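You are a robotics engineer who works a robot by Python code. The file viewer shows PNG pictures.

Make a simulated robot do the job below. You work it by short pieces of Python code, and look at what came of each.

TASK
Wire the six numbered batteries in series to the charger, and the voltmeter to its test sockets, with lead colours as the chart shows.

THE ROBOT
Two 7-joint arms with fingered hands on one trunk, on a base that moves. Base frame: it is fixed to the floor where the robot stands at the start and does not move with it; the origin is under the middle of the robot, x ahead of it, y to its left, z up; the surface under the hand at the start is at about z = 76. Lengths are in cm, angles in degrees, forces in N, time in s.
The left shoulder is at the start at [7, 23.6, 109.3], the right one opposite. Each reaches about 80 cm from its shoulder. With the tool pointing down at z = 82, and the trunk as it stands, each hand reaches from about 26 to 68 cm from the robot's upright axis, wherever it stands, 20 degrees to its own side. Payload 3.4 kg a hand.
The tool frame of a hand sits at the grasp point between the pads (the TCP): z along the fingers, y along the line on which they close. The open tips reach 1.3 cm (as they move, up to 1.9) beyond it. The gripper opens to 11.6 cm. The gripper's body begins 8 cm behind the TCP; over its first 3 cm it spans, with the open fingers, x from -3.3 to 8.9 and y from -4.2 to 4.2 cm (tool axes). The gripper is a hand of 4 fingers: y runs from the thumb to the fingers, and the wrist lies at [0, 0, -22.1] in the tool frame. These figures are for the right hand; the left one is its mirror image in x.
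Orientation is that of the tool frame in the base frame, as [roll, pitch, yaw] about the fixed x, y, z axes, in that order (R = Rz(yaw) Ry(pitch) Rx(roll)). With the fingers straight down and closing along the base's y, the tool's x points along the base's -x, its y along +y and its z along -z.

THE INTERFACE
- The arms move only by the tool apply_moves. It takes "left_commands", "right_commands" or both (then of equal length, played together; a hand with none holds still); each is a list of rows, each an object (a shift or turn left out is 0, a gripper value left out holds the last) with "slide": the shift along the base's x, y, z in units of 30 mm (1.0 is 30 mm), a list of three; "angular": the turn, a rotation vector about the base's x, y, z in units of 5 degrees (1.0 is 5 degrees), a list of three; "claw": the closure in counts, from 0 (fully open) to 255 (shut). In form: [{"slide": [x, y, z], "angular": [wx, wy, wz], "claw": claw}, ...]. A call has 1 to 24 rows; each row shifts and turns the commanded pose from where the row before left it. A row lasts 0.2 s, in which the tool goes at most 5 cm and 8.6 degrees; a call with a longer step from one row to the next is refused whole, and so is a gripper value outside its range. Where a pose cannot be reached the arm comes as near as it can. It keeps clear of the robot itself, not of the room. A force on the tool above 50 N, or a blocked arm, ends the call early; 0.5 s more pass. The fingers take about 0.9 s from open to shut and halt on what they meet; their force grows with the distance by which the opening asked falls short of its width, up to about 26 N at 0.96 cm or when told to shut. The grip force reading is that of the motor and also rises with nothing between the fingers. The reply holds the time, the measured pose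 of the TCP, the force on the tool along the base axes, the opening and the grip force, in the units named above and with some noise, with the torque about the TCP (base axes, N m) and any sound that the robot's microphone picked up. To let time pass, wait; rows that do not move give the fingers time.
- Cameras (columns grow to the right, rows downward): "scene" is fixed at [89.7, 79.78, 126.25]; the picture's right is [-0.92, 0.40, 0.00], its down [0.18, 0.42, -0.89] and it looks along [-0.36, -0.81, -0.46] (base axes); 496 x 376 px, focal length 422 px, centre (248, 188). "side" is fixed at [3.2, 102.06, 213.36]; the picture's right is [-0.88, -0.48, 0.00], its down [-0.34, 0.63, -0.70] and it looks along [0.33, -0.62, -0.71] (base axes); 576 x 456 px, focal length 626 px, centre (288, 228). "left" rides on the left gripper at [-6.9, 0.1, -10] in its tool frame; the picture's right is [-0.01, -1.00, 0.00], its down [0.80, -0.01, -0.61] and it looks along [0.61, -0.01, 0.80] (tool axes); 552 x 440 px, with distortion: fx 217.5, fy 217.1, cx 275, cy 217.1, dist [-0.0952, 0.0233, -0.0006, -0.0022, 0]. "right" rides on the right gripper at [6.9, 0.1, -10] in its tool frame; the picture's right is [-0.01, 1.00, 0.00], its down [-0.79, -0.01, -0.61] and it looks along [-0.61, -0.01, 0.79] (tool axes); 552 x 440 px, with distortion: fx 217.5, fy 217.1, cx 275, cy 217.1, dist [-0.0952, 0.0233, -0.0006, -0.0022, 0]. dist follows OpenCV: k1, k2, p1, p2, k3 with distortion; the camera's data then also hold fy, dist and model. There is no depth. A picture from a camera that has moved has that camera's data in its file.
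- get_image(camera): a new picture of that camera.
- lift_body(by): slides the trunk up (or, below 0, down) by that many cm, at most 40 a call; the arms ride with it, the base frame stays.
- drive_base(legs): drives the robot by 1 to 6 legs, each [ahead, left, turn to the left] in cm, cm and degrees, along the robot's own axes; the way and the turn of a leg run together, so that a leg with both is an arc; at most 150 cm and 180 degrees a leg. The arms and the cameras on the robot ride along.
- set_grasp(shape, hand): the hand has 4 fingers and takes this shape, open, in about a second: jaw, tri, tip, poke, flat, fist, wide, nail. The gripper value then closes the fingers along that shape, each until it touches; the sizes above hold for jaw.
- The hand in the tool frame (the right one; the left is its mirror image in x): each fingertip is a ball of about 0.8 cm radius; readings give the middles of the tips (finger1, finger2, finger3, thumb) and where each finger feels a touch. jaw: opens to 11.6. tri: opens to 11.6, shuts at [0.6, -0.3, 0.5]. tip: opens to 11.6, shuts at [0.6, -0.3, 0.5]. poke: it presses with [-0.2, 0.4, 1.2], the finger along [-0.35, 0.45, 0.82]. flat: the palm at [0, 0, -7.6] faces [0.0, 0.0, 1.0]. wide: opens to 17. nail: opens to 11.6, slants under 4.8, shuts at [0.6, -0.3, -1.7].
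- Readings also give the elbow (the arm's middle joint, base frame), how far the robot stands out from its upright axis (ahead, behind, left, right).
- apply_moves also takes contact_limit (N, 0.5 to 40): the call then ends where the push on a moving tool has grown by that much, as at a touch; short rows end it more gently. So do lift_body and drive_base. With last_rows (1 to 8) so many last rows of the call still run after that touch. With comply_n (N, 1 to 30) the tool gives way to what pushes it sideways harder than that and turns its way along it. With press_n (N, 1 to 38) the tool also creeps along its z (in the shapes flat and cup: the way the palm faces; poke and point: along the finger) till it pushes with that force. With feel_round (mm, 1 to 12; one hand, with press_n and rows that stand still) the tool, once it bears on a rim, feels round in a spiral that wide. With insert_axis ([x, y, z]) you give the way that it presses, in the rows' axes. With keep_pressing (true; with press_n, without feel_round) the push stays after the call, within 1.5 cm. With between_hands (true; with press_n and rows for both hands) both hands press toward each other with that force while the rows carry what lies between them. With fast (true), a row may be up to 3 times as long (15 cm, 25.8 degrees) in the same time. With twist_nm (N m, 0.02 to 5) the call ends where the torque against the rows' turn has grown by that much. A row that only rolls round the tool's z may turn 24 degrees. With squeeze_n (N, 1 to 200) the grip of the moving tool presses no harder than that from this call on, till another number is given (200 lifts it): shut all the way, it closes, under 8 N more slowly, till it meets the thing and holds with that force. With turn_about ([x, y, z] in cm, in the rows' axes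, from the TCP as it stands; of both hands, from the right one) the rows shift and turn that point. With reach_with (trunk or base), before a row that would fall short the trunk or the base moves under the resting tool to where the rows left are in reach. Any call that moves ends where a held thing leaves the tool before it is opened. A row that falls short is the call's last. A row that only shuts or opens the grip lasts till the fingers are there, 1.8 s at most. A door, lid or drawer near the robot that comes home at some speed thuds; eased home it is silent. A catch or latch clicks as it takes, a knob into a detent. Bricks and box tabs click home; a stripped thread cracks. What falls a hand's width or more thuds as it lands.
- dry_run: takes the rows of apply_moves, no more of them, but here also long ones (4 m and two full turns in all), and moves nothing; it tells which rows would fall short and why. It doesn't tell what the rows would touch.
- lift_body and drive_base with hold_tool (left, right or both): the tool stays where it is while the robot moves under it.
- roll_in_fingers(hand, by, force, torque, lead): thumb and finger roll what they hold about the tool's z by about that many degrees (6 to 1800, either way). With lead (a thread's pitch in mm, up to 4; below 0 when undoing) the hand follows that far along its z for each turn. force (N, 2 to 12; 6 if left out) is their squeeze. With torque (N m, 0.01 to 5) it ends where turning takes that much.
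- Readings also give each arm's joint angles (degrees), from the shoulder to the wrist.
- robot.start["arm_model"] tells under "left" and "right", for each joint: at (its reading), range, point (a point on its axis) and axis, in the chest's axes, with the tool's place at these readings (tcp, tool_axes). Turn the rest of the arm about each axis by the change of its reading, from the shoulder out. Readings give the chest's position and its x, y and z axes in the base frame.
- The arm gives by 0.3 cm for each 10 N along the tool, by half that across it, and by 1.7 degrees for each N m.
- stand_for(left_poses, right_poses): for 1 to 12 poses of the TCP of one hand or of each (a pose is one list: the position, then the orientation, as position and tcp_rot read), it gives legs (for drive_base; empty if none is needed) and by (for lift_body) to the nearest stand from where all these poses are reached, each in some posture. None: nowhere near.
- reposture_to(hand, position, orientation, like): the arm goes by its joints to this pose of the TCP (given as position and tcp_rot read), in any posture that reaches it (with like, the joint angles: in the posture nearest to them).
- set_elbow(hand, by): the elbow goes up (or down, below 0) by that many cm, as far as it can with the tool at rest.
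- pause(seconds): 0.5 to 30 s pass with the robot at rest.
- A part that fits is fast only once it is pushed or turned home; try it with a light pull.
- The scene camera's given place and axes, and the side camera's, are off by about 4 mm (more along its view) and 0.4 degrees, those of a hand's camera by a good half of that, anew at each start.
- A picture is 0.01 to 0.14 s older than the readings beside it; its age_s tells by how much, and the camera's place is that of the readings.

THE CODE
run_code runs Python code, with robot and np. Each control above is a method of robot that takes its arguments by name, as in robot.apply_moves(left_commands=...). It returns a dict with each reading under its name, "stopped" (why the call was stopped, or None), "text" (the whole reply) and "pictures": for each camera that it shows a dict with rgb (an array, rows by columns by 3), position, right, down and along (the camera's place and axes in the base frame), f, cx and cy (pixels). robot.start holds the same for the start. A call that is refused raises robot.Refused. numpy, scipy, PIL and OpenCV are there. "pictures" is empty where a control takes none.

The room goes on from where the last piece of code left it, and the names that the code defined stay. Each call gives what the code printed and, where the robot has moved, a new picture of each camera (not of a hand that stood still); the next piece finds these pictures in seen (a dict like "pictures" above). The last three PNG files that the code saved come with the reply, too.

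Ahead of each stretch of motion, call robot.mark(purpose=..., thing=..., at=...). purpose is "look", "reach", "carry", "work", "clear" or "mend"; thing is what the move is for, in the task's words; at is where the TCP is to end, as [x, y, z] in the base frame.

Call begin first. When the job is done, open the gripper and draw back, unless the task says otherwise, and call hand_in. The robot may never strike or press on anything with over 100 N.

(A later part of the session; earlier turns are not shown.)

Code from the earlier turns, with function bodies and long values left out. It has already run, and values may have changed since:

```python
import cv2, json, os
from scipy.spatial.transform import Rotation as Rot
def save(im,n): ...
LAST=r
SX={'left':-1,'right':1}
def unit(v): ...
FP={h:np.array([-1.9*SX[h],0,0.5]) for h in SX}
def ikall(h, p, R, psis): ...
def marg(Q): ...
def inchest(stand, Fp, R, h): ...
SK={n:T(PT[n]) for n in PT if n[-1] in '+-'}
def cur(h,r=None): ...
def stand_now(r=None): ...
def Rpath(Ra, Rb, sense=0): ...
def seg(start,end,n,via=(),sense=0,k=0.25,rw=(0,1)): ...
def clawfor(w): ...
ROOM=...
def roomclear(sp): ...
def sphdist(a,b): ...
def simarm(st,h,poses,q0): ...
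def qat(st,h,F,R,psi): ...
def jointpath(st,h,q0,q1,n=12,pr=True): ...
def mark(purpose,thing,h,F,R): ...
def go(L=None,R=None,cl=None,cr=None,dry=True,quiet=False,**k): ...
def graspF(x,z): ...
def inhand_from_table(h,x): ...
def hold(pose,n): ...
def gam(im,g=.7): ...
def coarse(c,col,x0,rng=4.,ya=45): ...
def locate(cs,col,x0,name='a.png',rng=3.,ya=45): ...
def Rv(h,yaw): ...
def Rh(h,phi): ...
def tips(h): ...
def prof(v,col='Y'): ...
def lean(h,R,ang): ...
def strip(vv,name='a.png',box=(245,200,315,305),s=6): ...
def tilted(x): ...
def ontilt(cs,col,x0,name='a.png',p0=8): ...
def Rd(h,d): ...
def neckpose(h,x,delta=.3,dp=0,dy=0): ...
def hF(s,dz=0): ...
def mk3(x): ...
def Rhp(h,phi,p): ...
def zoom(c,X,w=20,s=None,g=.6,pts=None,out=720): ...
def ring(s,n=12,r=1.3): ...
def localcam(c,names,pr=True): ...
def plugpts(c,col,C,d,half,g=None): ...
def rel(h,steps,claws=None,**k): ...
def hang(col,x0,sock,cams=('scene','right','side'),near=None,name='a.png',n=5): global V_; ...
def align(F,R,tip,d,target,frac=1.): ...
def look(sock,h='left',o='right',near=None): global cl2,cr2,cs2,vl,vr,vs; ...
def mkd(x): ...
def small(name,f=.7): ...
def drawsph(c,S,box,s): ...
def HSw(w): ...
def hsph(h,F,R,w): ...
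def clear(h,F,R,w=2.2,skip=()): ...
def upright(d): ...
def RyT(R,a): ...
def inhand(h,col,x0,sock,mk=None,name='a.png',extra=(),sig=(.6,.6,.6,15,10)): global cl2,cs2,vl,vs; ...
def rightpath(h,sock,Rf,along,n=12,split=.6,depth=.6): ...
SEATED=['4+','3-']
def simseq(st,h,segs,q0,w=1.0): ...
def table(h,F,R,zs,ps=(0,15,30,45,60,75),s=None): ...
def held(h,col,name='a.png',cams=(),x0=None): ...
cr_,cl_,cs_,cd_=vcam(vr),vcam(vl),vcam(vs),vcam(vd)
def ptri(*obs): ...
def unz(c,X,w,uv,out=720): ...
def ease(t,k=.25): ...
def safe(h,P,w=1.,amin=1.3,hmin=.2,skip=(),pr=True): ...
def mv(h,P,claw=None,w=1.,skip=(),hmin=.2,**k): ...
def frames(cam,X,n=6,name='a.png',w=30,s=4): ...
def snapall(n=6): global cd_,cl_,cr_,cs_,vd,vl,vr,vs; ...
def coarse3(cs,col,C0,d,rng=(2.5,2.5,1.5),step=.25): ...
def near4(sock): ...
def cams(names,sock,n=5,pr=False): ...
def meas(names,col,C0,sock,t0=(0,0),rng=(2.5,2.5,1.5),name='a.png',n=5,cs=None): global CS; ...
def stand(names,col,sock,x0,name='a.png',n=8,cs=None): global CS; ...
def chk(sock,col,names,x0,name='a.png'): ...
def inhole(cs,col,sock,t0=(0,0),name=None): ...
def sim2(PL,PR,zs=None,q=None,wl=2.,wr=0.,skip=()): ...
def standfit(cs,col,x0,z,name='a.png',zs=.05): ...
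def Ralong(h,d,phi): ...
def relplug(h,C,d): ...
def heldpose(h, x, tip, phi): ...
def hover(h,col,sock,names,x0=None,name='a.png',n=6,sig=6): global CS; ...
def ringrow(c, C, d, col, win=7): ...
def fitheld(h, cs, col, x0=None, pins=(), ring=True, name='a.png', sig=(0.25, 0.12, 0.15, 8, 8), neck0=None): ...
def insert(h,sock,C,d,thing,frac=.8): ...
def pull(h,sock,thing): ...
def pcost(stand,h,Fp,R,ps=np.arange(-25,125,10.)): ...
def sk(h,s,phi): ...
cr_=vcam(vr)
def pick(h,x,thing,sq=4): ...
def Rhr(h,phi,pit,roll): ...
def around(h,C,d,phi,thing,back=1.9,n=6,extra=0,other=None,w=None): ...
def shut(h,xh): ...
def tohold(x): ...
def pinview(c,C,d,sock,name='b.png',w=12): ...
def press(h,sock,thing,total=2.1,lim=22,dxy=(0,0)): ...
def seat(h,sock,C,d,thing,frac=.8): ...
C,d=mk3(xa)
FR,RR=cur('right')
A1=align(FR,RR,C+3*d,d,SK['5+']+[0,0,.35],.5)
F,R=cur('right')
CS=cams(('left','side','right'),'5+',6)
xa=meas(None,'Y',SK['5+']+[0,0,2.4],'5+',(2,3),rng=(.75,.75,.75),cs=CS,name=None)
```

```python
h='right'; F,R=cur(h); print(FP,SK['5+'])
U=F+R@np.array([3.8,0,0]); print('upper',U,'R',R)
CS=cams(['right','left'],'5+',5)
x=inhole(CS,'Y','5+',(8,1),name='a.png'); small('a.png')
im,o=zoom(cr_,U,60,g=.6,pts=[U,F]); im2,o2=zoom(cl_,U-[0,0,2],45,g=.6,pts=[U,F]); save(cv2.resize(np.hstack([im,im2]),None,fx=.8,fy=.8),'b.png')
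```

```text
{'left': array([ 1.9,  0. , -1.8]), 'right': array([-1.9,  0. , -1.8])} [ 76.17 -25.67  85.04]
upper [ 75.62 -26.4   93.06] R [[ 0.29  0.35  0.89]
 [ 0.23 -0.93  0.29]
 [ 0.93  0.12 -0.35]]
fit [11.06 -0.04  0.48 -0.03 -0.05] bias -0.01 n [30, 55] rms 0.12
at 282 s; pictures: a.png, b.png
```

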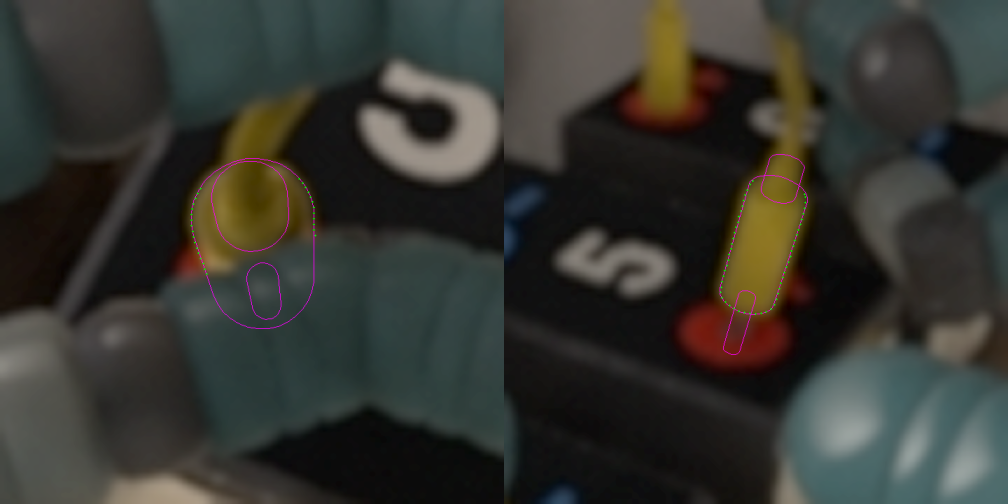

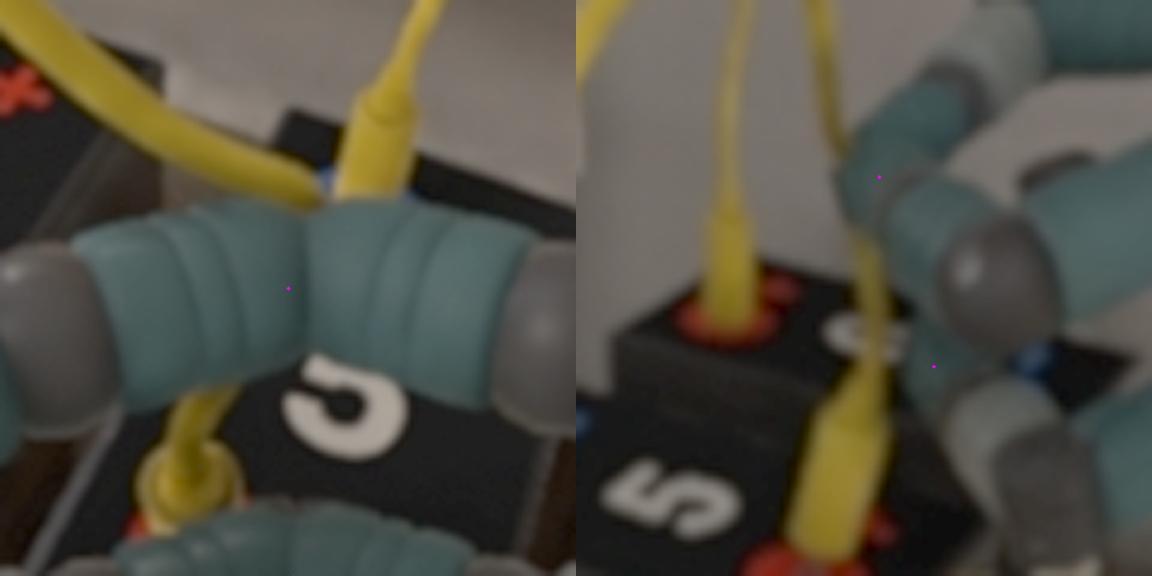

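```python
h='right'; F,R=cur(h); U=F+R@np.array([3.8,0,0])
R1=Rhp(h,18,26); U1=np.array([76.0,-25.75,U[2]-.03]); 
f=Rpath(R,R1); P=[]
for i in range(1,5):
    t=float(ease(i/4,.4)); Rt=f(t); P.append((U+(U1-U)*t-Rt@np.array([3.8,0,0]),Rt))
sim2([cur('left')],P)
mark('work','yellow lead: right its plug in 5+',h,*P[-1])
go(R=P)
CS=cams(['right','left'],'5+',5)
x=inhole(CS,'Y','5+',(6,0),name='a.png'); small('a.png')
d=unit([x[0]/57.3,x[1]/57.3,-1]); C=SK['5+']+[x[3],x[4],0]+(x[2]-3)*d; relplug(h,C,d)
```

```text
left [  64   29 -120   98  -64  -45 -136] psi 110 m 26 j 0 arm {} hand {}
   right [ -1 -10  14  98  42 -52  30] psi -15 m 13 j 5 arm {} hand {}
   between 9.8 (row 3)
t 283.6 stopped: None stand [ 24.7    2.1  -10.34 127.38]
  right F [ 74.53 -26.24  89.88] z [ 0.85  0.28 -0.44] w 0.01 g 25.7 f [-0.04 -0.41  0.9 ] q [ -1  -9  13 100  42 -52  32] el [ 29.8 -19.2  99.9]
fit [ 7.02 -1.48  0.46 -0.07 -0.02] bias 0.00 n [15, 55] rms 0.12 
axis in hand y -0.35 z 0.96 along 2.45 d [-0.84  0.06  0.54]
at 284 s; pictures: scene, right, side, a.png
```

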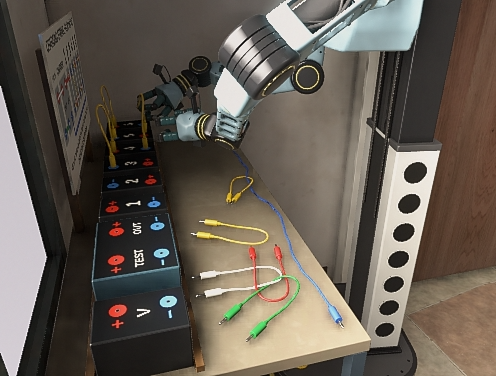

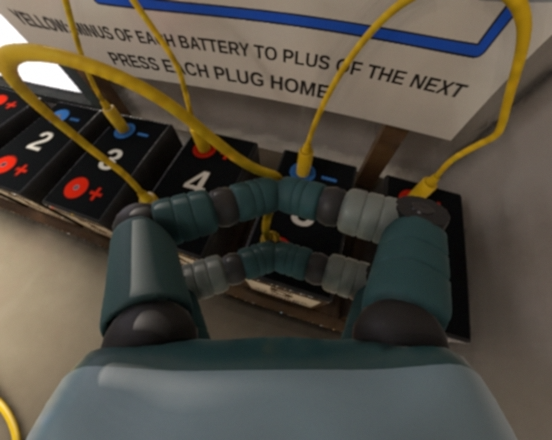

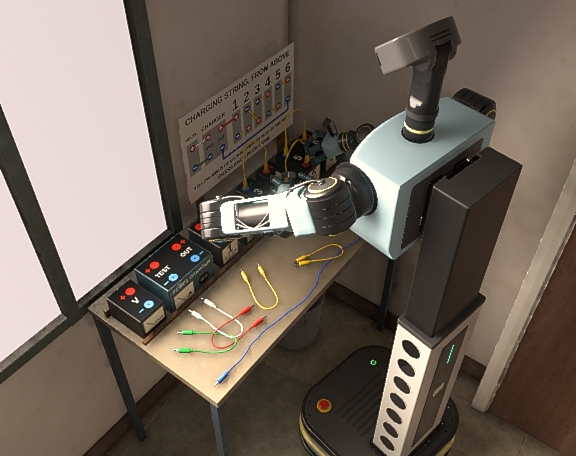

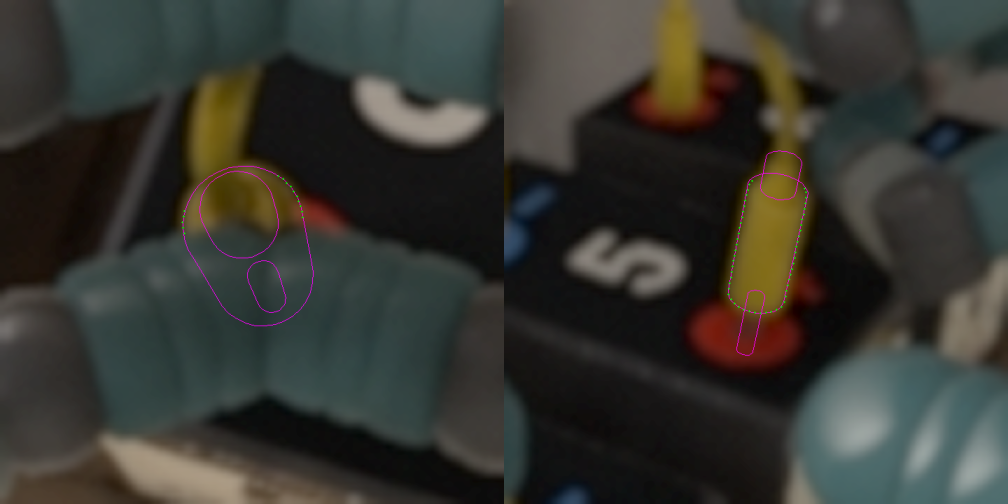

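```python
h='right'; F,R=cur(h)
R1=Rhp(h,15,4); F1=np.array([75.8,-25.68,89.75])
P=[(F,R)]+seg((F,R),(F1,R1),5,k=.3)
sim2([cur('left')],P,wr=1.9)
mark('reach','yellow lead: neck of its plug in 5+',h,F1,R1)
go(R=P,cr=clawfor(1.9))
CS=cams(['right','left'],'5+',5)
x=inhole(CS,'Y','5+',(6,0),name='a.png'); small('a.png')
d=unit([x[0]/57.3,x[1]/57.3,-1]); C=SK['5+']+[x[3],x[4],0]+(x[2]-3)*d; relplug(h,C,d)
```

```text
left [  64   29 -120   98  -63  -45 -136] psi 110 m 26 j 0 arm {} hand {}
   right [ -1 -14  20  87  81 -44  -9] psi -22 m 9 j 12 arm {} hand {}
   between 8.8 (row 5)
t 286.5 stopped: None stand [ 24.71   2.12 -10.34 127.38]
  right F [ 75.65 -25.65  89.59] z [ 0.96  0.25 -0.07] w 1.87 g 0.2 f [-0.25 -0.34 -0.4 ] q [ -3 -11  16  88  84 -41  -9] el [ 29.1 -18.5 100.4]
fit [-0.8   2.04  0.41  0.09 -0.05] bias -0.05 n [91, 29] rms 0.16 
axis in hand y 0.39 z 0.59 along 1.95 d [-1.   -0.04  0.07]
at 286 s; pictures: scene, right, side, a.png
```

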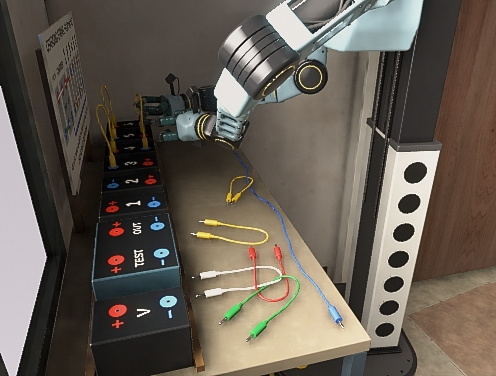

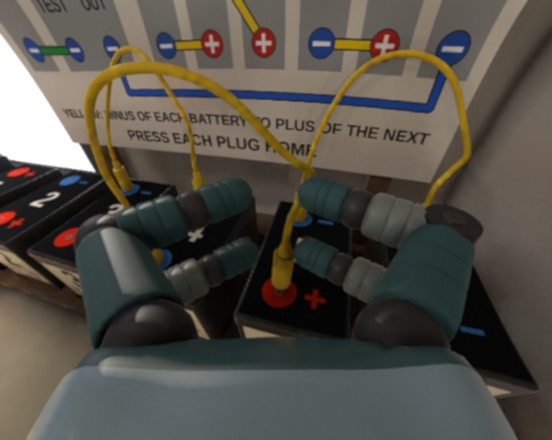

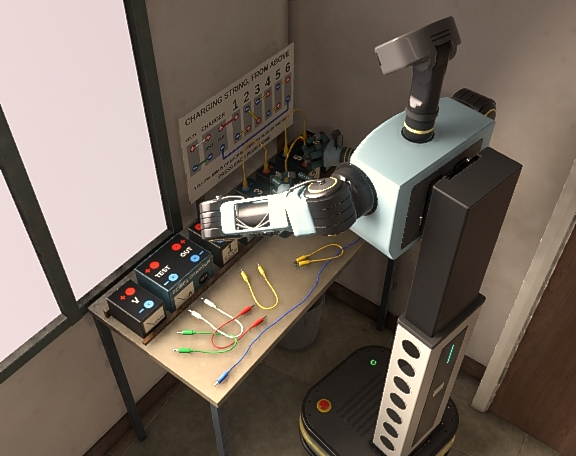

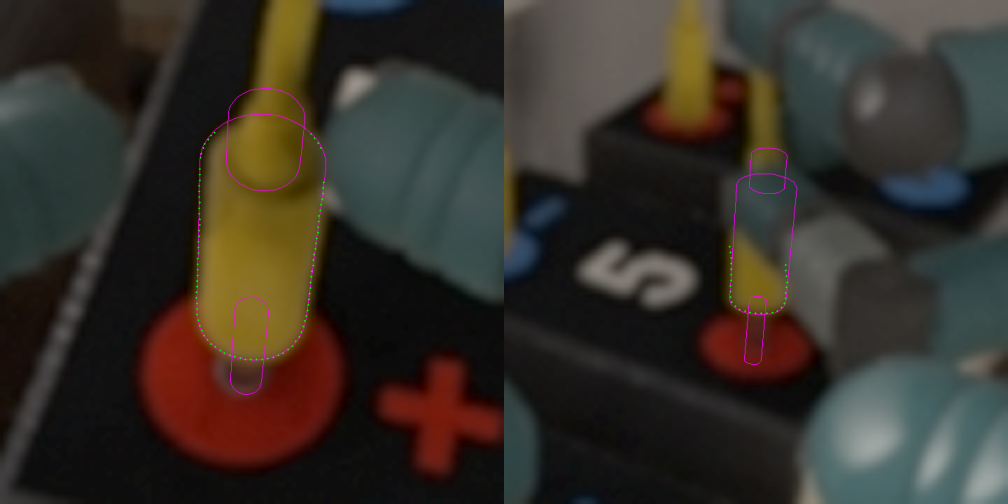

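```python
xh,C2,d2=fitheld('right',CS,'Y',[1.95,.39,.59,-2,4],sig=(.25,.3,.3,5,5))
print(C2+3*d2-SK['5+'],d2)
```

```text
held [ 1.98  0.5   0.67 -3.93  2.98 -0.09] n [87, 31] rms 0.15 ring 5.4
[ 0.09  0.01 -0.47] [-0.03  0.06 -1.  ]
at 286 s; pictures: a.png
```

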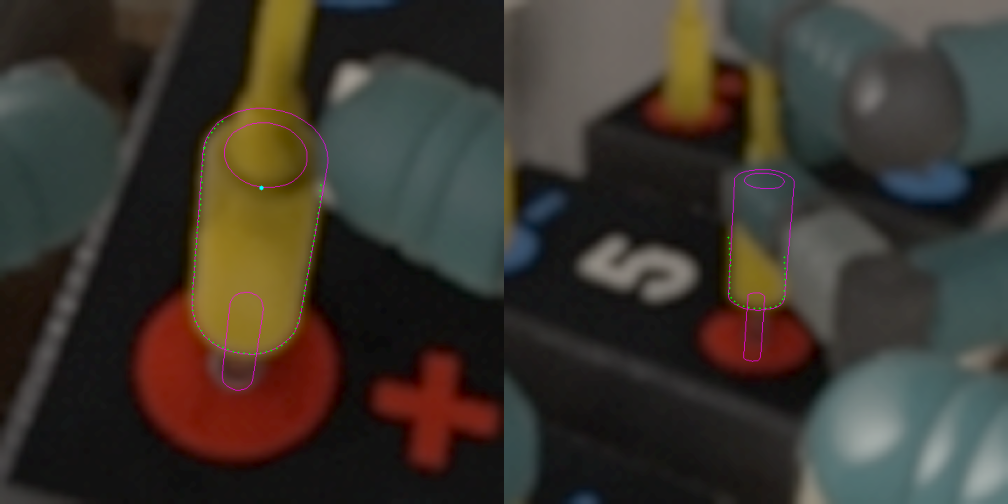

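```python
h='right'; F,R=cur(h); dv=R@np.array([.27,.3,.54]); print(F+dv-SK['5+'])
mark('reach','yellow lead: neck of its plug in 5+',h,F+dv,R)
rel(h,[dv*.6,dv*.4,[0,0,0],[0,0,0],[0,0,0],[0,0,0]],claws=[None,None,None,255,255,255],squeeze_n=200); tips(h)
CS=cams(['right','left'],'5+',5)
xh,C,d=fitheld('right',CS,'Y',[2.25,0,.1,0,3]); print(C+3*d-SK['5+'],d)
```

```text
[ 0.1  -0.12  4.78]
t 289.0 stopped: None stand [ 24.7    2.13 -10.34 127.38]
  right F [ 76.11 -25.65  89.8 ] z [ 0.96  0.25 -0.07] w 0.01 g 25.7 f [-0.09 -0.16 -0.14] q [ -2 -11  16  87  84 -40  -8] el [ 29.6 -18.4 100.3]
    right_touch : [None, [-1.93, 0.26, -1.69], [-1.88, -0.32, -1.6], None]
   tips [[1.92, 0.57, -1.62], [-1.91, 0.81, -1.8], [-2.0, -0.81, -1.82], [1.98, -0.29, -1.73]] touch [None, [-1.93, 0.26, -1.69], [-1.88, -0.32, -1.6], None]
held [ 2.17  0.05  0.22  0.17  3.11 -0.04] n [73, 32] rms 0.17 ring 11.7
[ 0.1  -0.01 -0.42] [-0.01 -0.01 -1.  ]
at 289 s; pictures: scene, right, side, a.png
```

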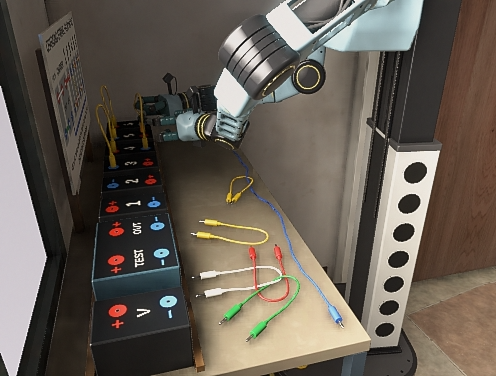

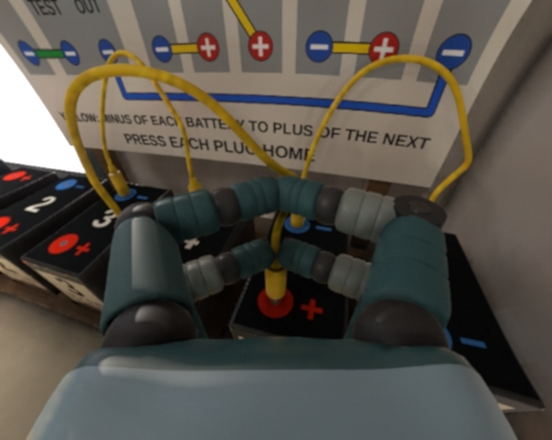

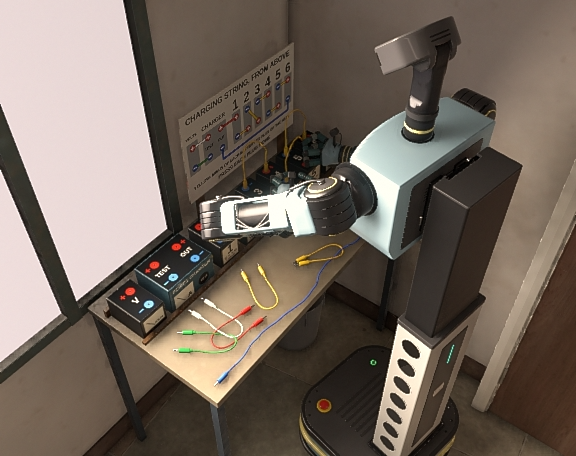

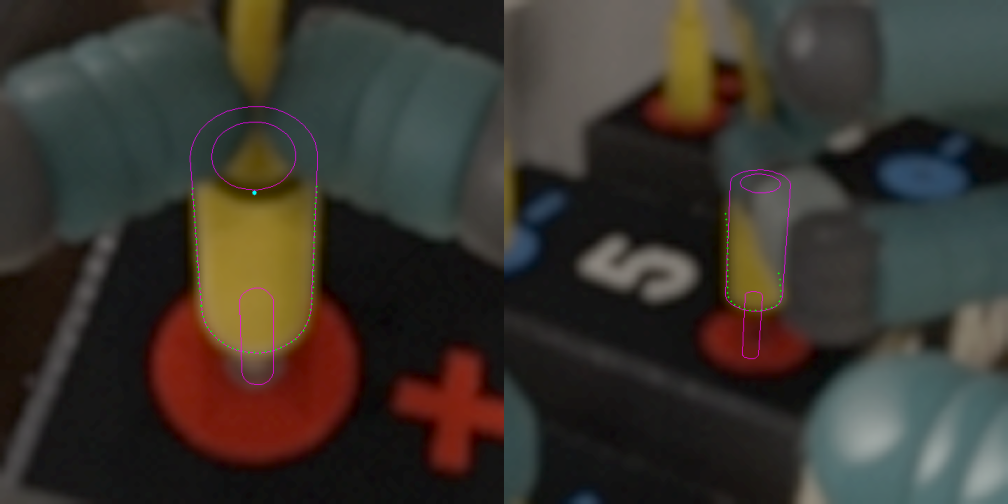

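```python
ok=press('right','5+','yellow lead',total=2.5)
if ok:
    pull('right','5+','yellow lead'); SEATED.append('5+')
print(ok,cur('right')[0]-SK['5+'])
```

```text
t 291.4 stopped: stopped in row 9 (right hand): the force on the tool changed by as much as was asked; the commanded pose now lies on the row's line, as far along as the tool got stand [ 24.49   2.14 -10.34 127.26]
  right F [ 76.22 -25.76  88.46] z [ 0.96  0.26 -0.07] w 0.01 g 26.1 f [-3.42  0.61 10.2 ] q [ -1 -10  17  83  86 -41 -12] el [ 30.  -18.6 100.2]
    right_touch : [None, [-1.93, 0.32, -1.69], [-1.81, -0.33, -1.66], None]
    heard : snap
    stopped in row 9 (right hand) : the force on the tool changed by as much as was asked; the commanded pose now lies on the row's line, as far along as the tool got
   tips [[1.92, 0.57, -1.62], [-1.91, 0.81, -1.8], [-2.0, -0.81, -1.82], [1.98, -0.29, -1.73]] touch [None, [-1.93, 0.32, -1.69], [-1.81, -0.33, -1.66], None]
t 292.5 stopped: None stand [ 24.63   2.09 -10.34 127.37]
  right F [ 76.29 -25.89  88.82] z [ 0.96  0.26 -0.07] w 0.01 g 25.7 f [-1.93  0.88 -7.17] q [ -2 -11  17  85  86 -41 -10] el [ 29.8 -18.5 100.4]
    right_touch : [None, [-2.23, 0.36, -1.7], [-2.24, -0.28, -1.67], None]
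   tips [[1.92, 0.57, -1.62], [-1.91, 0.81, -1.8], [-2.0, -0.81, -1.82], [1.98, -0.29, -1.73]] touch [None, [-2.23, 0.36, -1.7], [-2.24, -0.28, -1.67], None]
True [ 0.13 -0.21  3.78]
at 293 s; pictures: scene, right, side
```

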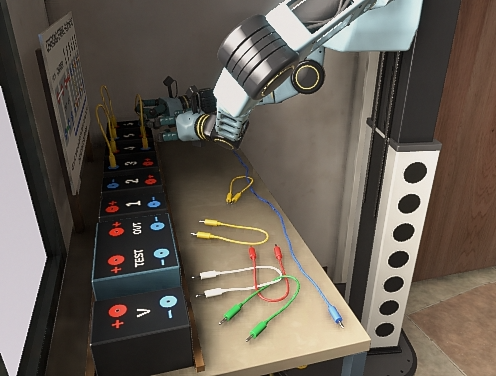

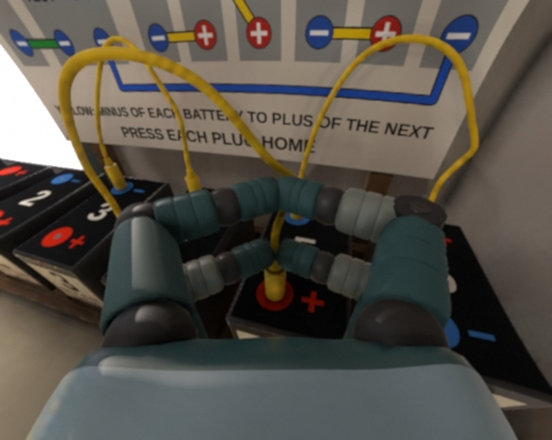

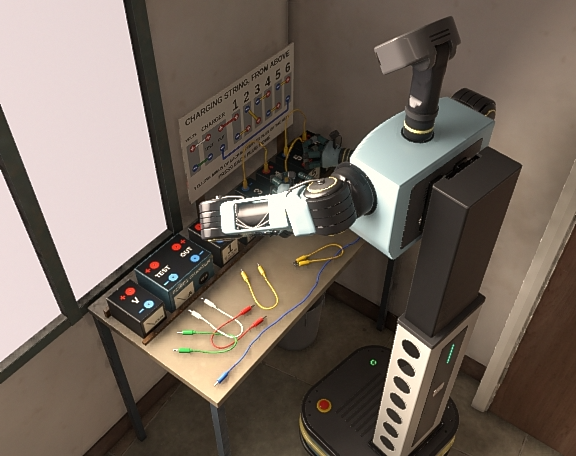

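```python
snapall()
Z=[zoom(cs_,[58,0,76.5],45,g=.75)[0],zoom(cd_,[56,-2,76.5],40,g=.75)[0]]
save(np.hstack(Z),'b.png')
Z=[zoom(cs_,[60,28,76.5],90,g=.75)[0],zoom(cd_,[60,28,76.5],72,g=.75)[0]]
save(np.hstack(Z),'c.png')
y2a=locate([cs_,cd_],'Y',[57.8,1.7,68],name='a.png',rng=.8,ya=10); y2b=locate([cs_,cd_],'Y',[56.1,2.4,55],name=None,rng=.8,ya=10)
y1a=locate([cs_,cd_],'Y',[66.6,16.8,-26.6],name=None,rng=1,ya=15); y1b=locate([cs_,cd_],'Y',[64.4,12.2,-26.6],name=None,rng=1,ya=15)
for h in SX: print(h,[j['range'] for j in robot.start['arm_model'][h]['joints']] if 'joints' in robot.start['arm_model'][h] else robot.start['arm_model'][h])
print(ROOM)
```

```text
fit [57.94  1.62 75.23] bias -0.15 n [15, 12] rms 0.27 
fit [56.41  2.6  54.92] bias -0.50 n [13, 13] rms 0.28 
fit [ 66.59  16.79 -26.7 ] bias 0.43 n [31, 19] rms 0.33 
fit [ 64.14  12.22 -26.61] bias 0.56 n [29, 19] rms 0.35 
left {'at': [120.54, 28.88, -88.16, 66.58, -70.71, 115.21, -47.49], 'range': [[-66.0, 170.0], [-23.0, 147.0], [-147.0, 147.0], [2.0, 144.0], [-164.0, 164.0], [-115.0, 115.0], [-172.0, 172.0]], 'point': [[6.66, 16.93, 0.03], [6.66, 23.62, 0.03], [12.84, 27.58, 3.7], [28.39, 34.32, 13.05], [36.38, 30.65, 18.08], [50.1, 18.04, 26.94], [50.13, 18.04, 21.44]], 'axis': [[0.0, -1.0, 0.0001], [-0.5108, 0.0001, 0.8597], [-0.7528, -0.483, -0.4472], [0.5239, -0.0283, -0.8513], [-0.6649, 0.6112, -0.4294], [0.6756, 0.7372, 0.0032], [-0.005, 0.0002, 1.0]], 'slides': [False, False, False, False, False, False, False], 'tcp': [50.21, 18.03, 4.8], 'tool_axes': [[-1.0, -0.0002, -0.005], [-0.0002, 1.0, -0.0002], [0.005, -0.0002, -1.0]]}
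right {'at': [99.32, 39.65, -69.03, 98.32, -78.1, 115.22, 152.66], 'range': [[-66.0, 170.0], [-23.0, 147.0], [-147.0, 147.0], [2.0, 144.0], [-164.0, 164.0], [-115.0, 115.0], [-172.0, 172.0]], 'point': [[6.66, -16.91, 0.03], [6.66, -23.6, 0.03], [12.89, -28.83, 1.07], [28.95, -38.99, 4.8], [35.33, -32.7, 9.51], [43.86, -16.11, 18.34], [43.89, -16.11, 12.84]], 'axis': [[0.0, -1.0, 0.0001], [0.165, -0.0001, -0.9863], [0.7594, -0.6381, 0.1271], [-0.3793, -0.2755, 0.8833], [0.4132, 0.8037, 0.4281], [-0.8883, 0.4592, -0.0048], [0.0053, -0.0001, -1.0]], 'slides': [False, False, False, False, False, False, False], 'tcp': [43.98, -16.11, -3.8], 'tool_axes': [[-1.0, 0.0, -0.0053], [0.0, 1.0, -0.0001], [0.0053, -0.0001, -1.0]]}
{'table': ([46.9, -44, 70], [98, 51, 76.05]), 'boxes': ([73.9, -40, 76], [86.7, 19, 85.05]), 'charger': ([73.9, 21, 76], [86.2, 38.8, 86]), 'V': ([73.9, 41, 76], [86, 49, 84]), 'chart': ([90.8, -38.6, 76], [93, 11.5, 117]), 'back': ([97.5, -60, 0], [110, 150, 250]), 'wall': ([-100, -60, 0], [110, -45.3, 250]), 'frame': ([-8, -60, 0], [4, -34, 210]), 'rail': ([72.2, -43, 76], [74.2, 50, 77.1])}
at 293 s; pictures: b.png, c.png, a.png
```

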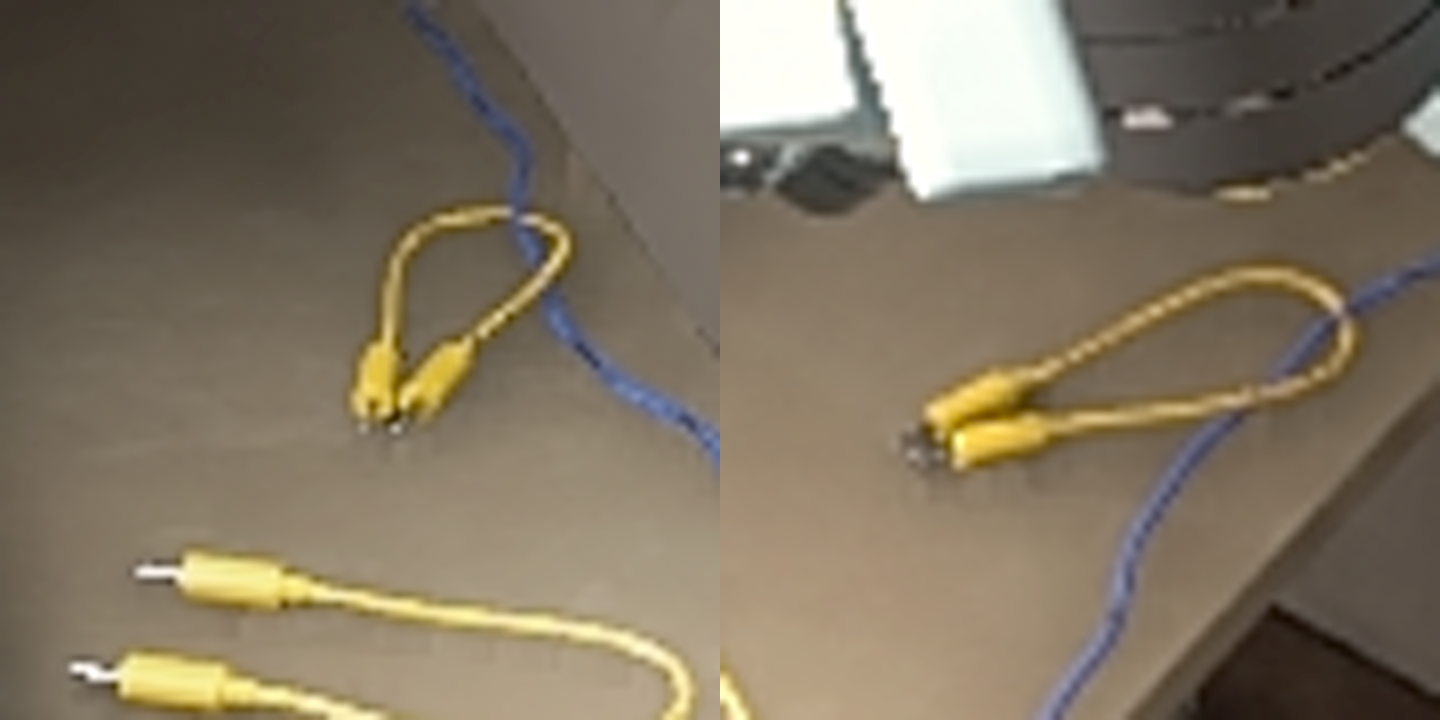

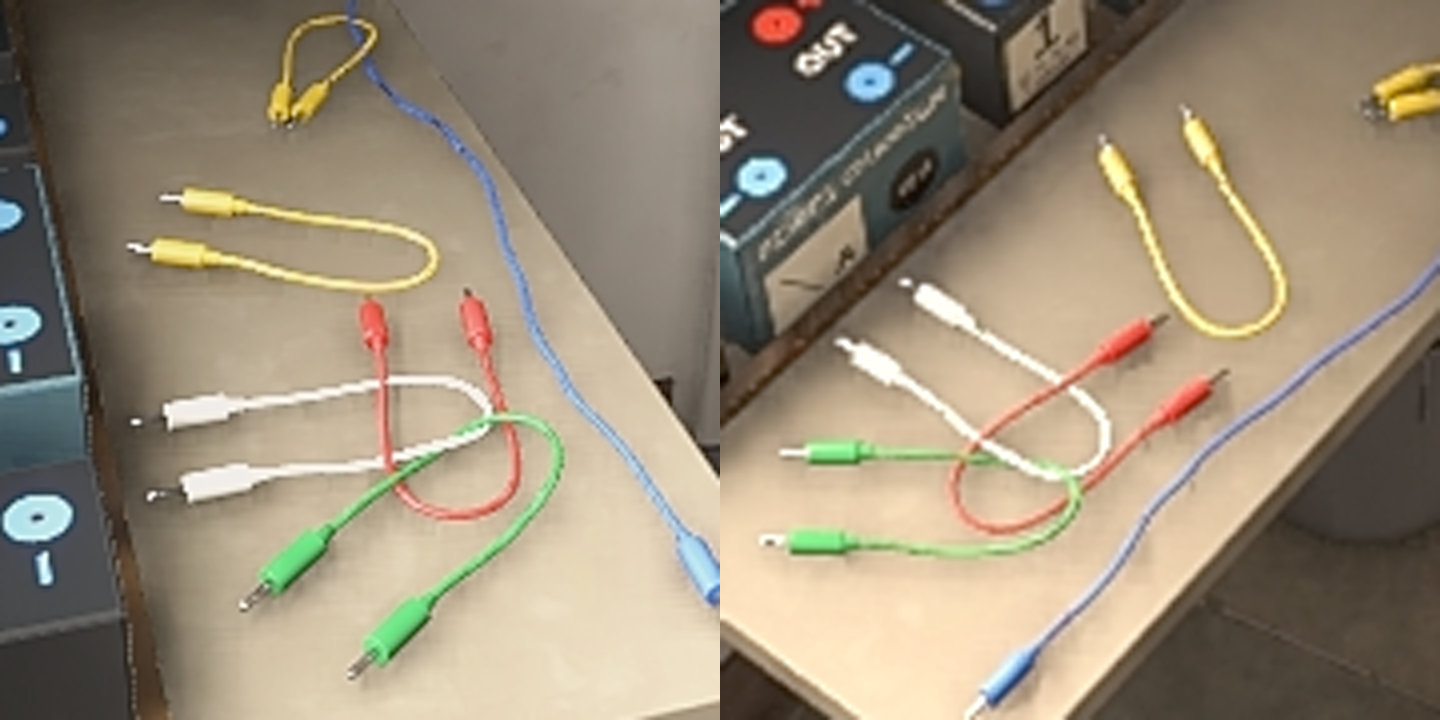

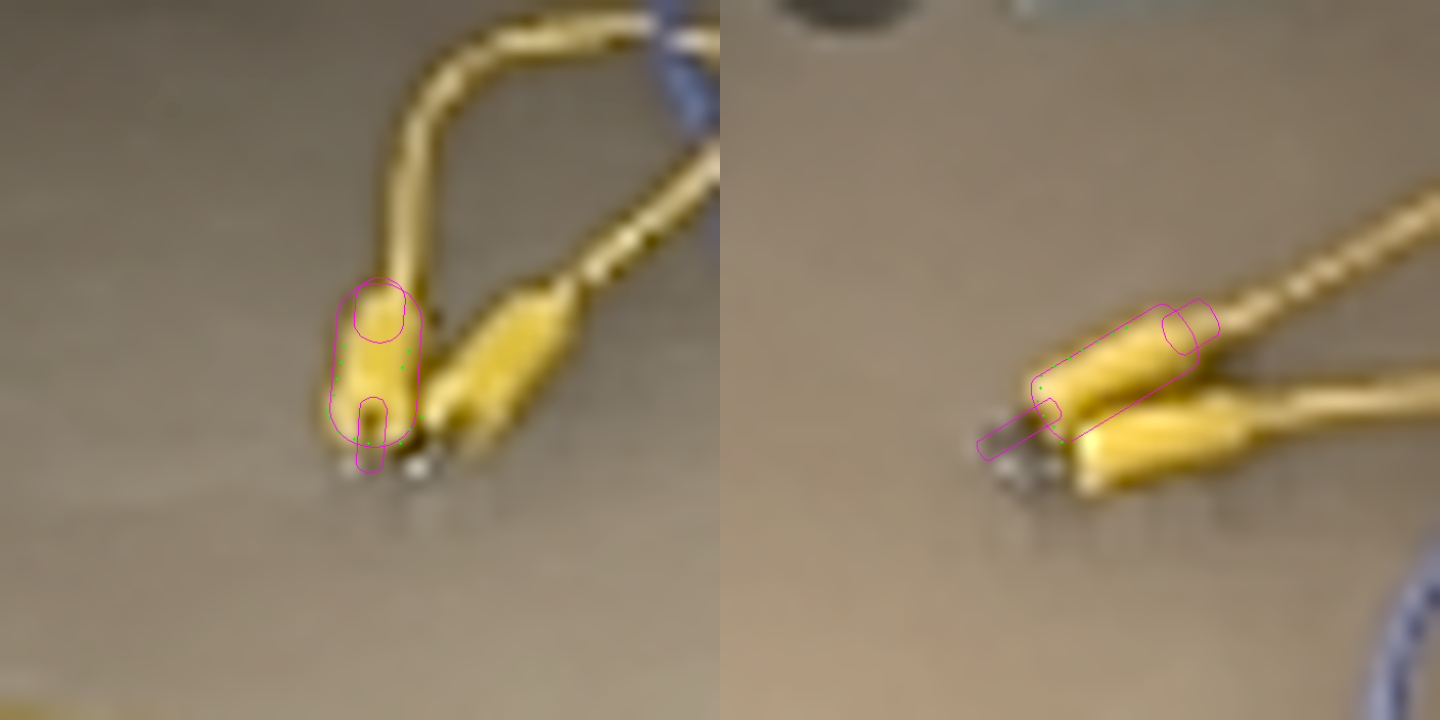

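```python
def pathscore(st,h,P,q0,w=0):
    o=simarm(st,h,P,q0)
    if any(x is None for x in o): return None
    ca=min(min(roomclear(x['arm']).values()) for x in o)
    return dict(m=min(x['m'] for x in o),j=max(x['jump'] for x in o[1:]),ca=ca,q=o[-1]['q'],psi=o[-1]['psi'],o=o)
def pickopts(st,h,x,end,senses=(1,-1),psis=(0,20,40,60,80,100),n=24,pr=True,up=20):
    Rg=Rv(h,x[2]); Fg=graspF(x,80); out=[]
    o=ikall(h,*inchest(st,Fg,Rg,h),np.array(psis,float))
    if o is None: print('  out of reach'); return out
    for s in senses:
        f=Rpath(Rg,end[1],s)
        P=[(Fg,Rg)]+seg((Fg,Rg),end,n,via=[Fg+[0,0,up]],sense=s,k=.05)
        tot=sum(np.degrees(np.linalg.norm(Rot.from_matrix(a[1].T@b[1]).as_rotvec())) for a,b in zip(P,P[1:]))
        for i,ps in enumerate(psis):
            for b in (0,1):
                q=o[0][i,b]
                if marg(q)<3: continue
                r=pathscore(st,h,P,q)
                if r is None or r['j']>30 or r['m']<2: continue
                out.append((s,ps,b,q,r))
                if pr: print('   sense',s,'turn %d'%tot,'psi',ps,'b',b,np.round(q).astype(int),'m0 %d m %d j %d ca %.1f'%(marg(q),r['m'],r['j'],r['ca']),'->',np.round(r['q']).astype(int),r['psi'])
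    return out
st=stand_now()
for nm,x in(('y1b',y1b),('y2a',y2a),('y2b',y2b)):
    for h,end in(('right',(np.array([82,-1,103.]),Rhp('right',35,14))),('left',(np.array([77,-1,103.]),Rhp('left',-42,14)))):
        print(nm,h); pickopts(st,h,x,end,psis=(20,50,80))
```

```text
y1b right
y1b left
   sense 1 turn 209 psi 20 b 1 [-10  15 -19 109  10 -95 -83] m0 20 m 3 j 10 ca 19.2 -> [  73   50 -105  118  -25  -40 -167] 99.0
   sense 1 turn 209 psi 50 b 1 [  4  37 -42 109  30 -87 -62] m0 28 m 4 j 10 ca 19.2 -> [  73   50 -105  118  -25  -40 -167] 99.0
   sense 1 turn 209 psi 80 b 1 [ 35  50 -79 109  46 -72 -43] m0 34 m 4 j 7 ca 18.9 -> [  73   50 -105  118  -25  -40 -167] 99.0
   sense -1 turn 181 psi 20 b 1 [-10  15 -19 109  10 -95 -83] m0 20 m 5 j 7 ca 19.2 -> [ -7 -17  -5 118  29 -50  45] -14.0
   sense -1 turn 181 psi 50 b 1 [  4  37 -42 109  30 -87 -62] m0 28 m 5 j 6 ca 19.2 -> [ -7 -17  -5 118  29 -50  45] -14.0
   sense -1 turn 181 psi 80 b 1 [ 35  50 -79 109  46 -72 -43] m0 34 m 6 j 8 ca 18.9 -> [  3  21 -26 118  17 -34  95] 30.0
y2a right
   sense 1 turn 232 psi 20 b 1 [   4   -3  -45   90    1  -95 -131] m0 19 m 5 j 9 ca 18.3 -> [ 12 -17 -16  92  31 -44  47] -3.0
   sense 1 turn 232 psi 50 b 1 [  23    9  -66   90   24  -91 -111] m0 24 m 5 j 8 ca 11.2 -> [ 12 -17 -16  92  31 -44  47] -3.0
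   sense 1 turn 232 psi 80 b 1 [ 45  14 -91  90  45 -79 -95] m0 35 m 9 j 10 ca 5.5 -> [ 14 -14 -19  92  32 -42  51] 2.0
   sense -1 turn 159 psi 20 b 1 [   4   -3  -45   90    1  -95 -131] m0 19 m 4 j 8 ca -0.5 -> [  76   25 -104   92  -22  -25 -165] 104.0
   sense -1 turn 159 psi 50 b 1 [  23    9  -66   90   24  -91 -111] m0 24 m 5 j 8 ca -0.5 -> [  76   25 -104   92  -22  -25 -165] 104.0
   sense -1 turn 159 psi 80 b 1 [ 45  14 -91  90  45 -79 -95] m0 35 m 5 j 8 ca -0.5 -> [  76   25 -104   92  -22  -25 -165] 104.0
y2a left
   sense 1 turn 98 psi 20 b 1 [  2   0 -42  94   2 -96  38] m0 19 m 11 j 5 ca 18.5 -> [ -5  -4 -11 118  28 -44  60] 1.0
   sense 1 turn 98 psi 50 b 1 [ 21  14 -64  94  25 -91  58] m0 24 m 11 j 5 ca 19.1 -> [  3  20 -25 118  18 -35  93] 29.0
   sense 1 turn 98 psi 80 b 1 [ 44  20 -90  94  45 -79  75] m0 36 m 11 j 5 ca 20.1 -> [ 28  45 -56 118  -8 -32 148] 65.0
   sense -1 turn 98 psi 20 b 1 [  2   0 -42  94   2 -96  38] m0 19 m 11 j 5 ca 18.5 -> [ -5  -4 -11 118  28 -44  60] 1.0
   sense -1 turn 98 psi 50 b 1 [ 21  14 -64  94  25 -91  58] m0 24 m 11 j 5 ca 19.1 -> [  3  20 -25 118  18 -35  93] 29.0
   sense -1 turn 98 psi 80 b 1 [ 44  20 -90  94  45 -79  75] m0 36 m 11 j 5 ca 20.1 -> [ 28  45 -56 118  -8 -32 148] 65.0
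y2b right
   sense 1 turn 213 psi 20 b 1 [   1   -2  -48   93   -1  -95 -107] m0 19 m 5 j 8 ca 18.4 -> [ 12 -17 -16  92  31 -44  47] -3.0
   sense 1 turn 213 psi 50 b 1 [ 21  10 -69  93  23 -91 -87] m0 23 m 5 j 7 ca 11.6 -> [ 12 -17 -16  92  31 -44  47] -3.0
   sense 1 turn 213 psi 80 b 1 [ 44  13 -94  93  43 -80 -70] m0 34 m 13 j 9 ca 6.2 -> [ 15  -9 -22  92  32 -40  56] 8.0
   sense -1 turn 177 psi 20 b 1 [   1   -2  -48   93   -1  -95 -107] m0 19 m 4 j 9 ca -0.3 -> [  76   25 -104   92  -22  -25 -165] 104.0
   sense -1 turn 177 psi 50 b 1 [ 21  10 -69  93  23 -91 -87] m0 23 m 5 j 8 ca -0.3 -> [  76   25 -104   92  -22  -25 -165] 104.0
   sense -1 turn 177 psi 80 b 1 [ 44  13 -94  93  43 -80 -70] m0 34 m 15 j 8 ca 0.5 -> [  80   24 -110   92  -25  -27 -156] 110.0
y2b left
   sense 1 turn 112 psi 20 b 1 [ -3   4 -43 101   1 -96  19] m0 18 m 8 j 4 ca 18.8 -> [ -5  -5 -11 118  28 -45  58] -1.0
   sense 1 turn 112 psi 50 b 1 [ 17  18 -65 101  23 -91  40] m0 23 m 8 j 4 ca 19.1 -> [  3  19 -25 118  18 -35  92] 28.0
   sense 1 turn 112 psi 80 b 1 [ 42  23 -92 101  42 -80  59] m0 35 m 8 j 4 ca 21.7 -> [ 24  43 -51 118  -5 -31 141] 61.0
   sense -1 turn 112 psi 20 b 1 [ -3   4 -43 101   1 -96  19] m0 18 m 8 j 4 ca 18.8 -> [ -5  -5 -11 118  28 -45  58] -1.0
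   sense -1 turn 112 psi 50 b 1 [ 17  18 -65 101  23 -91  40] m0 23 m 8 j 4 ca 19.1 -> [  3  19 -25 118  18 -35  92] 28.0
   sense -1 turn 112 psi 80 b 1 [ 42  23 -92 101  42 -80  59] m0 35 m 8 j 4 ca 21.7 -> [ 24  43 -51 118  -5 -31 141] 61.0
at 293 s; pictures: none, as the robot has not moved
```

```python
st=stand_now()
h='right'; F,R=cur(h); Rw=Rhp(h,25,8); Fw=np.array([70.5,-27.5,91.0])
PRrel=[(F-[0,0,.15],R),(F-[0,0,.15],R)]+seg((F-[0,0,.15],R),(Fw,Rw),6,via=[F-3*R[:,2]],k=.4)
sim2([cur('left')],PRrel,wr=2.2,skip=('5+',))
xa=y2a
for ps in (50,80,100):
  for z in (83,):
    q1=qat(st,'left',graspF(xa,z),Rv('left',xa[2]),ps); print('psi',ps,np.round(q1))
    sp=jointpath(st,'left',LAST['left_joint angles'],q1)
    print('  to right hand',min(sphdist(s,hsph('right',Fw,Rw,2.2)) for s in sp))
for ph in(-50,-35,-20):
    print('2-',ph); table('left',SK['2-']+[0,0,3.5],Rhp('left',ph,4),st[3],ps=(0,20,40,60,80,100),s=st)
print(np.round(HSw(1.5),2))
```

```text
left [  64   29 -120   97  -64  -45 -135] psi 110 m 26 j 1 arm {} hand {}
   right [ -9  -1  16  96  84 -51   3] psi -6 m 12 j 3 arm {} hand {'boxes': 2.7}
   between 9.1 (row 3)
psi 50 [ 22.  15. -63.  99.  26. -96.  59.]
   [ 69 -10  92] el [ 59  31 115] boxes 6.1
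   [ 69 -10  92] el [ 58  31 114] boxes 5.0
   [ 70 -11  93] el [ 58  30 113] boxes 4.7
   [ 71 -11  93] el [ 57  30 111] boxes 4.5
   [ 72 -10  93] el [ 56  29 110] boxes 4.3
   [72 -9 92] el [ 55  29 109] boxes 4.1
   [72 -8 91] el [ 54  28 108] boxes 3.6
   [71 -6 90] el [ 53  28 107] boxes 3.6
   [70 -5 88] el [ 52  28 106] boxes 3.8
   [68 -3 86] el [ 51  27 105] boxes 5.2
   [65 -2 84] el [ 50  27 104] table 6.2
   [61 -1 83] el [ 49  27 103] table 5.9
   [58  0 83] el [ 47  27 103] table 6.1
  to right hand 8.970738288750583
psi 80 [ 46.  21. -89.  99.  47. -83.  77.]
   [ 69 -10  92] el [ 59  31 115] boxes 6.1
   [ 70 -10  92] el [ 59  31 115] boxes 4.2
   [ 71 -10  92] el [ 59  31 114] boxes 3.5
   [72 -9 91] el [ 58  30 114] boxes 2.7
   [72 -9 91] el [ 58  30 113] boxes 2.3
   [73 -8 90] el [ 58  30 113] boxes 1.9
   [73 -6 89] el [ 58  29 112] boxes 1.6
   [72 -5 87] el [ 57  29 111] boxes 2.2
   [70 -4 86] el [ 57  29 111] boxes 2.5
   [68 -2 84] el [ 57  28 111] boxes 4.8
   [65 -1 83] el [ 56  28 110] table 5.3
   [62 -1 83] el [ 56  28 110] table 5.5
   [58  0 83] el [ 56  28 109] table 6.2
  to right hand 9.97562185497276
psi 100 [  63.   19. -107.   99.   59.  -71.   85.]
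   [ 69 -10  92] el [ 59  31 115] boxes 6.1
   [ 70 -10  91] el [ 59  31 115] boxes 3.9
   [70 -9 91] el [ 59  30 115] boxes 3.2
   [71 -9 90] el [ 59  30 115] boxes 2.3
   [72 -9 90] el [ 59  29 115] boxes 1.9
   [72 -8 89] el [ 59  29 115] boxes 1.5
   [72 -7 88] el [ 59  29 115] boxes 1.1
   [71 -6 87] el [ 59  28 115] boxes 1.8
   [70 -4 85] el [ 60  28 115] boxes 2.6
   [68 -3 84] el [ 60  27 115] boxes 5.0
   [65 -2 83] el [ 60  27 115] table 5.2
   [62 -1 83] el [ 60  26 115] table 5.5
   [58  0 83] el [ 60  26 115] table 6.2
  to right hand 10.136413082148009
2- -50
   psi   0 sc   24 q [  8   2   3  70  98 -43 -13] el [ 42  24 101]
   psi  20 sc   27 q [ 10  14 -14  70 120 -33 -19] el [ 44  29 102]
   psi  40 sc   13 q [ 14  25 -31  70 150 -25 -35] el [ 46  32 103]
   psi  60 sc   -5 q [  23   34  -52   70 -169  -24  -60] el [ 49  35 106]
   psi  80 sc   23 q [  37   39  -76   70 -133  -29  -82] el [ 52  36 109]
   psi 100 sc   33 q [  52   39 -102   70 -108  -38  -92] el [ 56  36 113]
2- -35
   psi   0 sc   18 q [  2  -1  -2  77 104 -23 -18] el [ 39  23 100]
   psi  20 sc    8 q [  4  12 -17  77 139 -13 -38] el [ 41  28 101]
   psi  40 sc    6 q [  10   24  -34   77 -150  -12  -94] el [ 44  32 103]
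   psi  60 sc   16 q [  21   33  -54   77 -108  -21 -120] el [ 48  35 105]
   psi  80 sc   27 q [  35   38  -78   77  -89  -33 -124] el [ 52  36 109]
   psi 100 sc   39 q [  52   38 -104   77  -75  -45 -121] el [ 56  35 113]
2- -20
   psi   0 sc   -1 q [ -1  -4  -8  79 166  -7 -80] el [ 38  21 100]
   psi  20 sc    8 q [   3    9  -23   79 -112  -13 -146] el [ 40  27 100]
   psi  40 sc   18 q [  10   21  -40   79  -90  -25 -153] el [ 44  31 102]
   psi  60 sc   21 q [  21   29  -59   79  -76  -37 -151] el [ 48  33 105]
   psi  80 sc   27 q [  36   34  -82   79  -65  -48 -145] el [ 52  34 108]
   psi 100 sc   35 q [  52   33 -106   79  -53  -59 -137] el [ 56  33 112]
[[ -1.9   -1.55  -1.8    0.8 ]
 [ -1.9    1.55  -1.8    0.8 ]
 [  1.9   -1.55  -1.8    0.8 ]
 [  1.9    1.55  -1.8    0.8 ]
 [ -1.9   -3.62  -3.     0.9 ]
 [ -1.9    3.62  -3.     0.9 ]
 [ -1.9   -5.6   -4.4    1.1 ]
 [ -1.9    5.6   -4.4    1.1 ]
 [ -1.9   -4.18  -6.5    1.1 ]
 [ -1.9    4.18  -6.5    1.1 ]
 [  1.9   -3.62  -3.     0.9 ]
 [  1.9    3.62  -3.     0.9 ]
 [  1.9   -5.6   -4.4    1.1 ]
 [  1.9    5.6   -4.4    1.1 ]
 [  1.9   -4.18  -6.5    1.1 ]
 [  1.9    4.18  -6.5    1.1 ]
 [ -1.9   -2.8   -9.     1.4 ]
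 [ -1.9   -2.8  -11.5    1.4 ]
 [ -1.9    2.8   -9.     1.4 ]
 [ -1.9    2.8  -11.5    1.4 ]
 [  1.9   -2.8   -9.     1.4 ]
 [  1.9   -2.8  -11.5    1.4 ]
 [  1.9    2.8   -9.     1.4 ]
 [  1.9    2.8  -11.5    1.4 ]
 [  7.3    0.7  -10.     1.6 ]
 [  7.3   -0.7  -10.     1.6 ]
 [  4.5    0.   -11.     1.2 ]
 [  0.     0.   -14.5    3.3 ]
 [  0.     0.   -18.     3.7 ]
 [  0.     0.   -22.1    4.8 ]
 [ -3.4    0.   -11.5    1.5 ]
 [ -3.4    0.   -14.     1.5 ]]
at 293 s; pictures: none, as the robot has not moved
```

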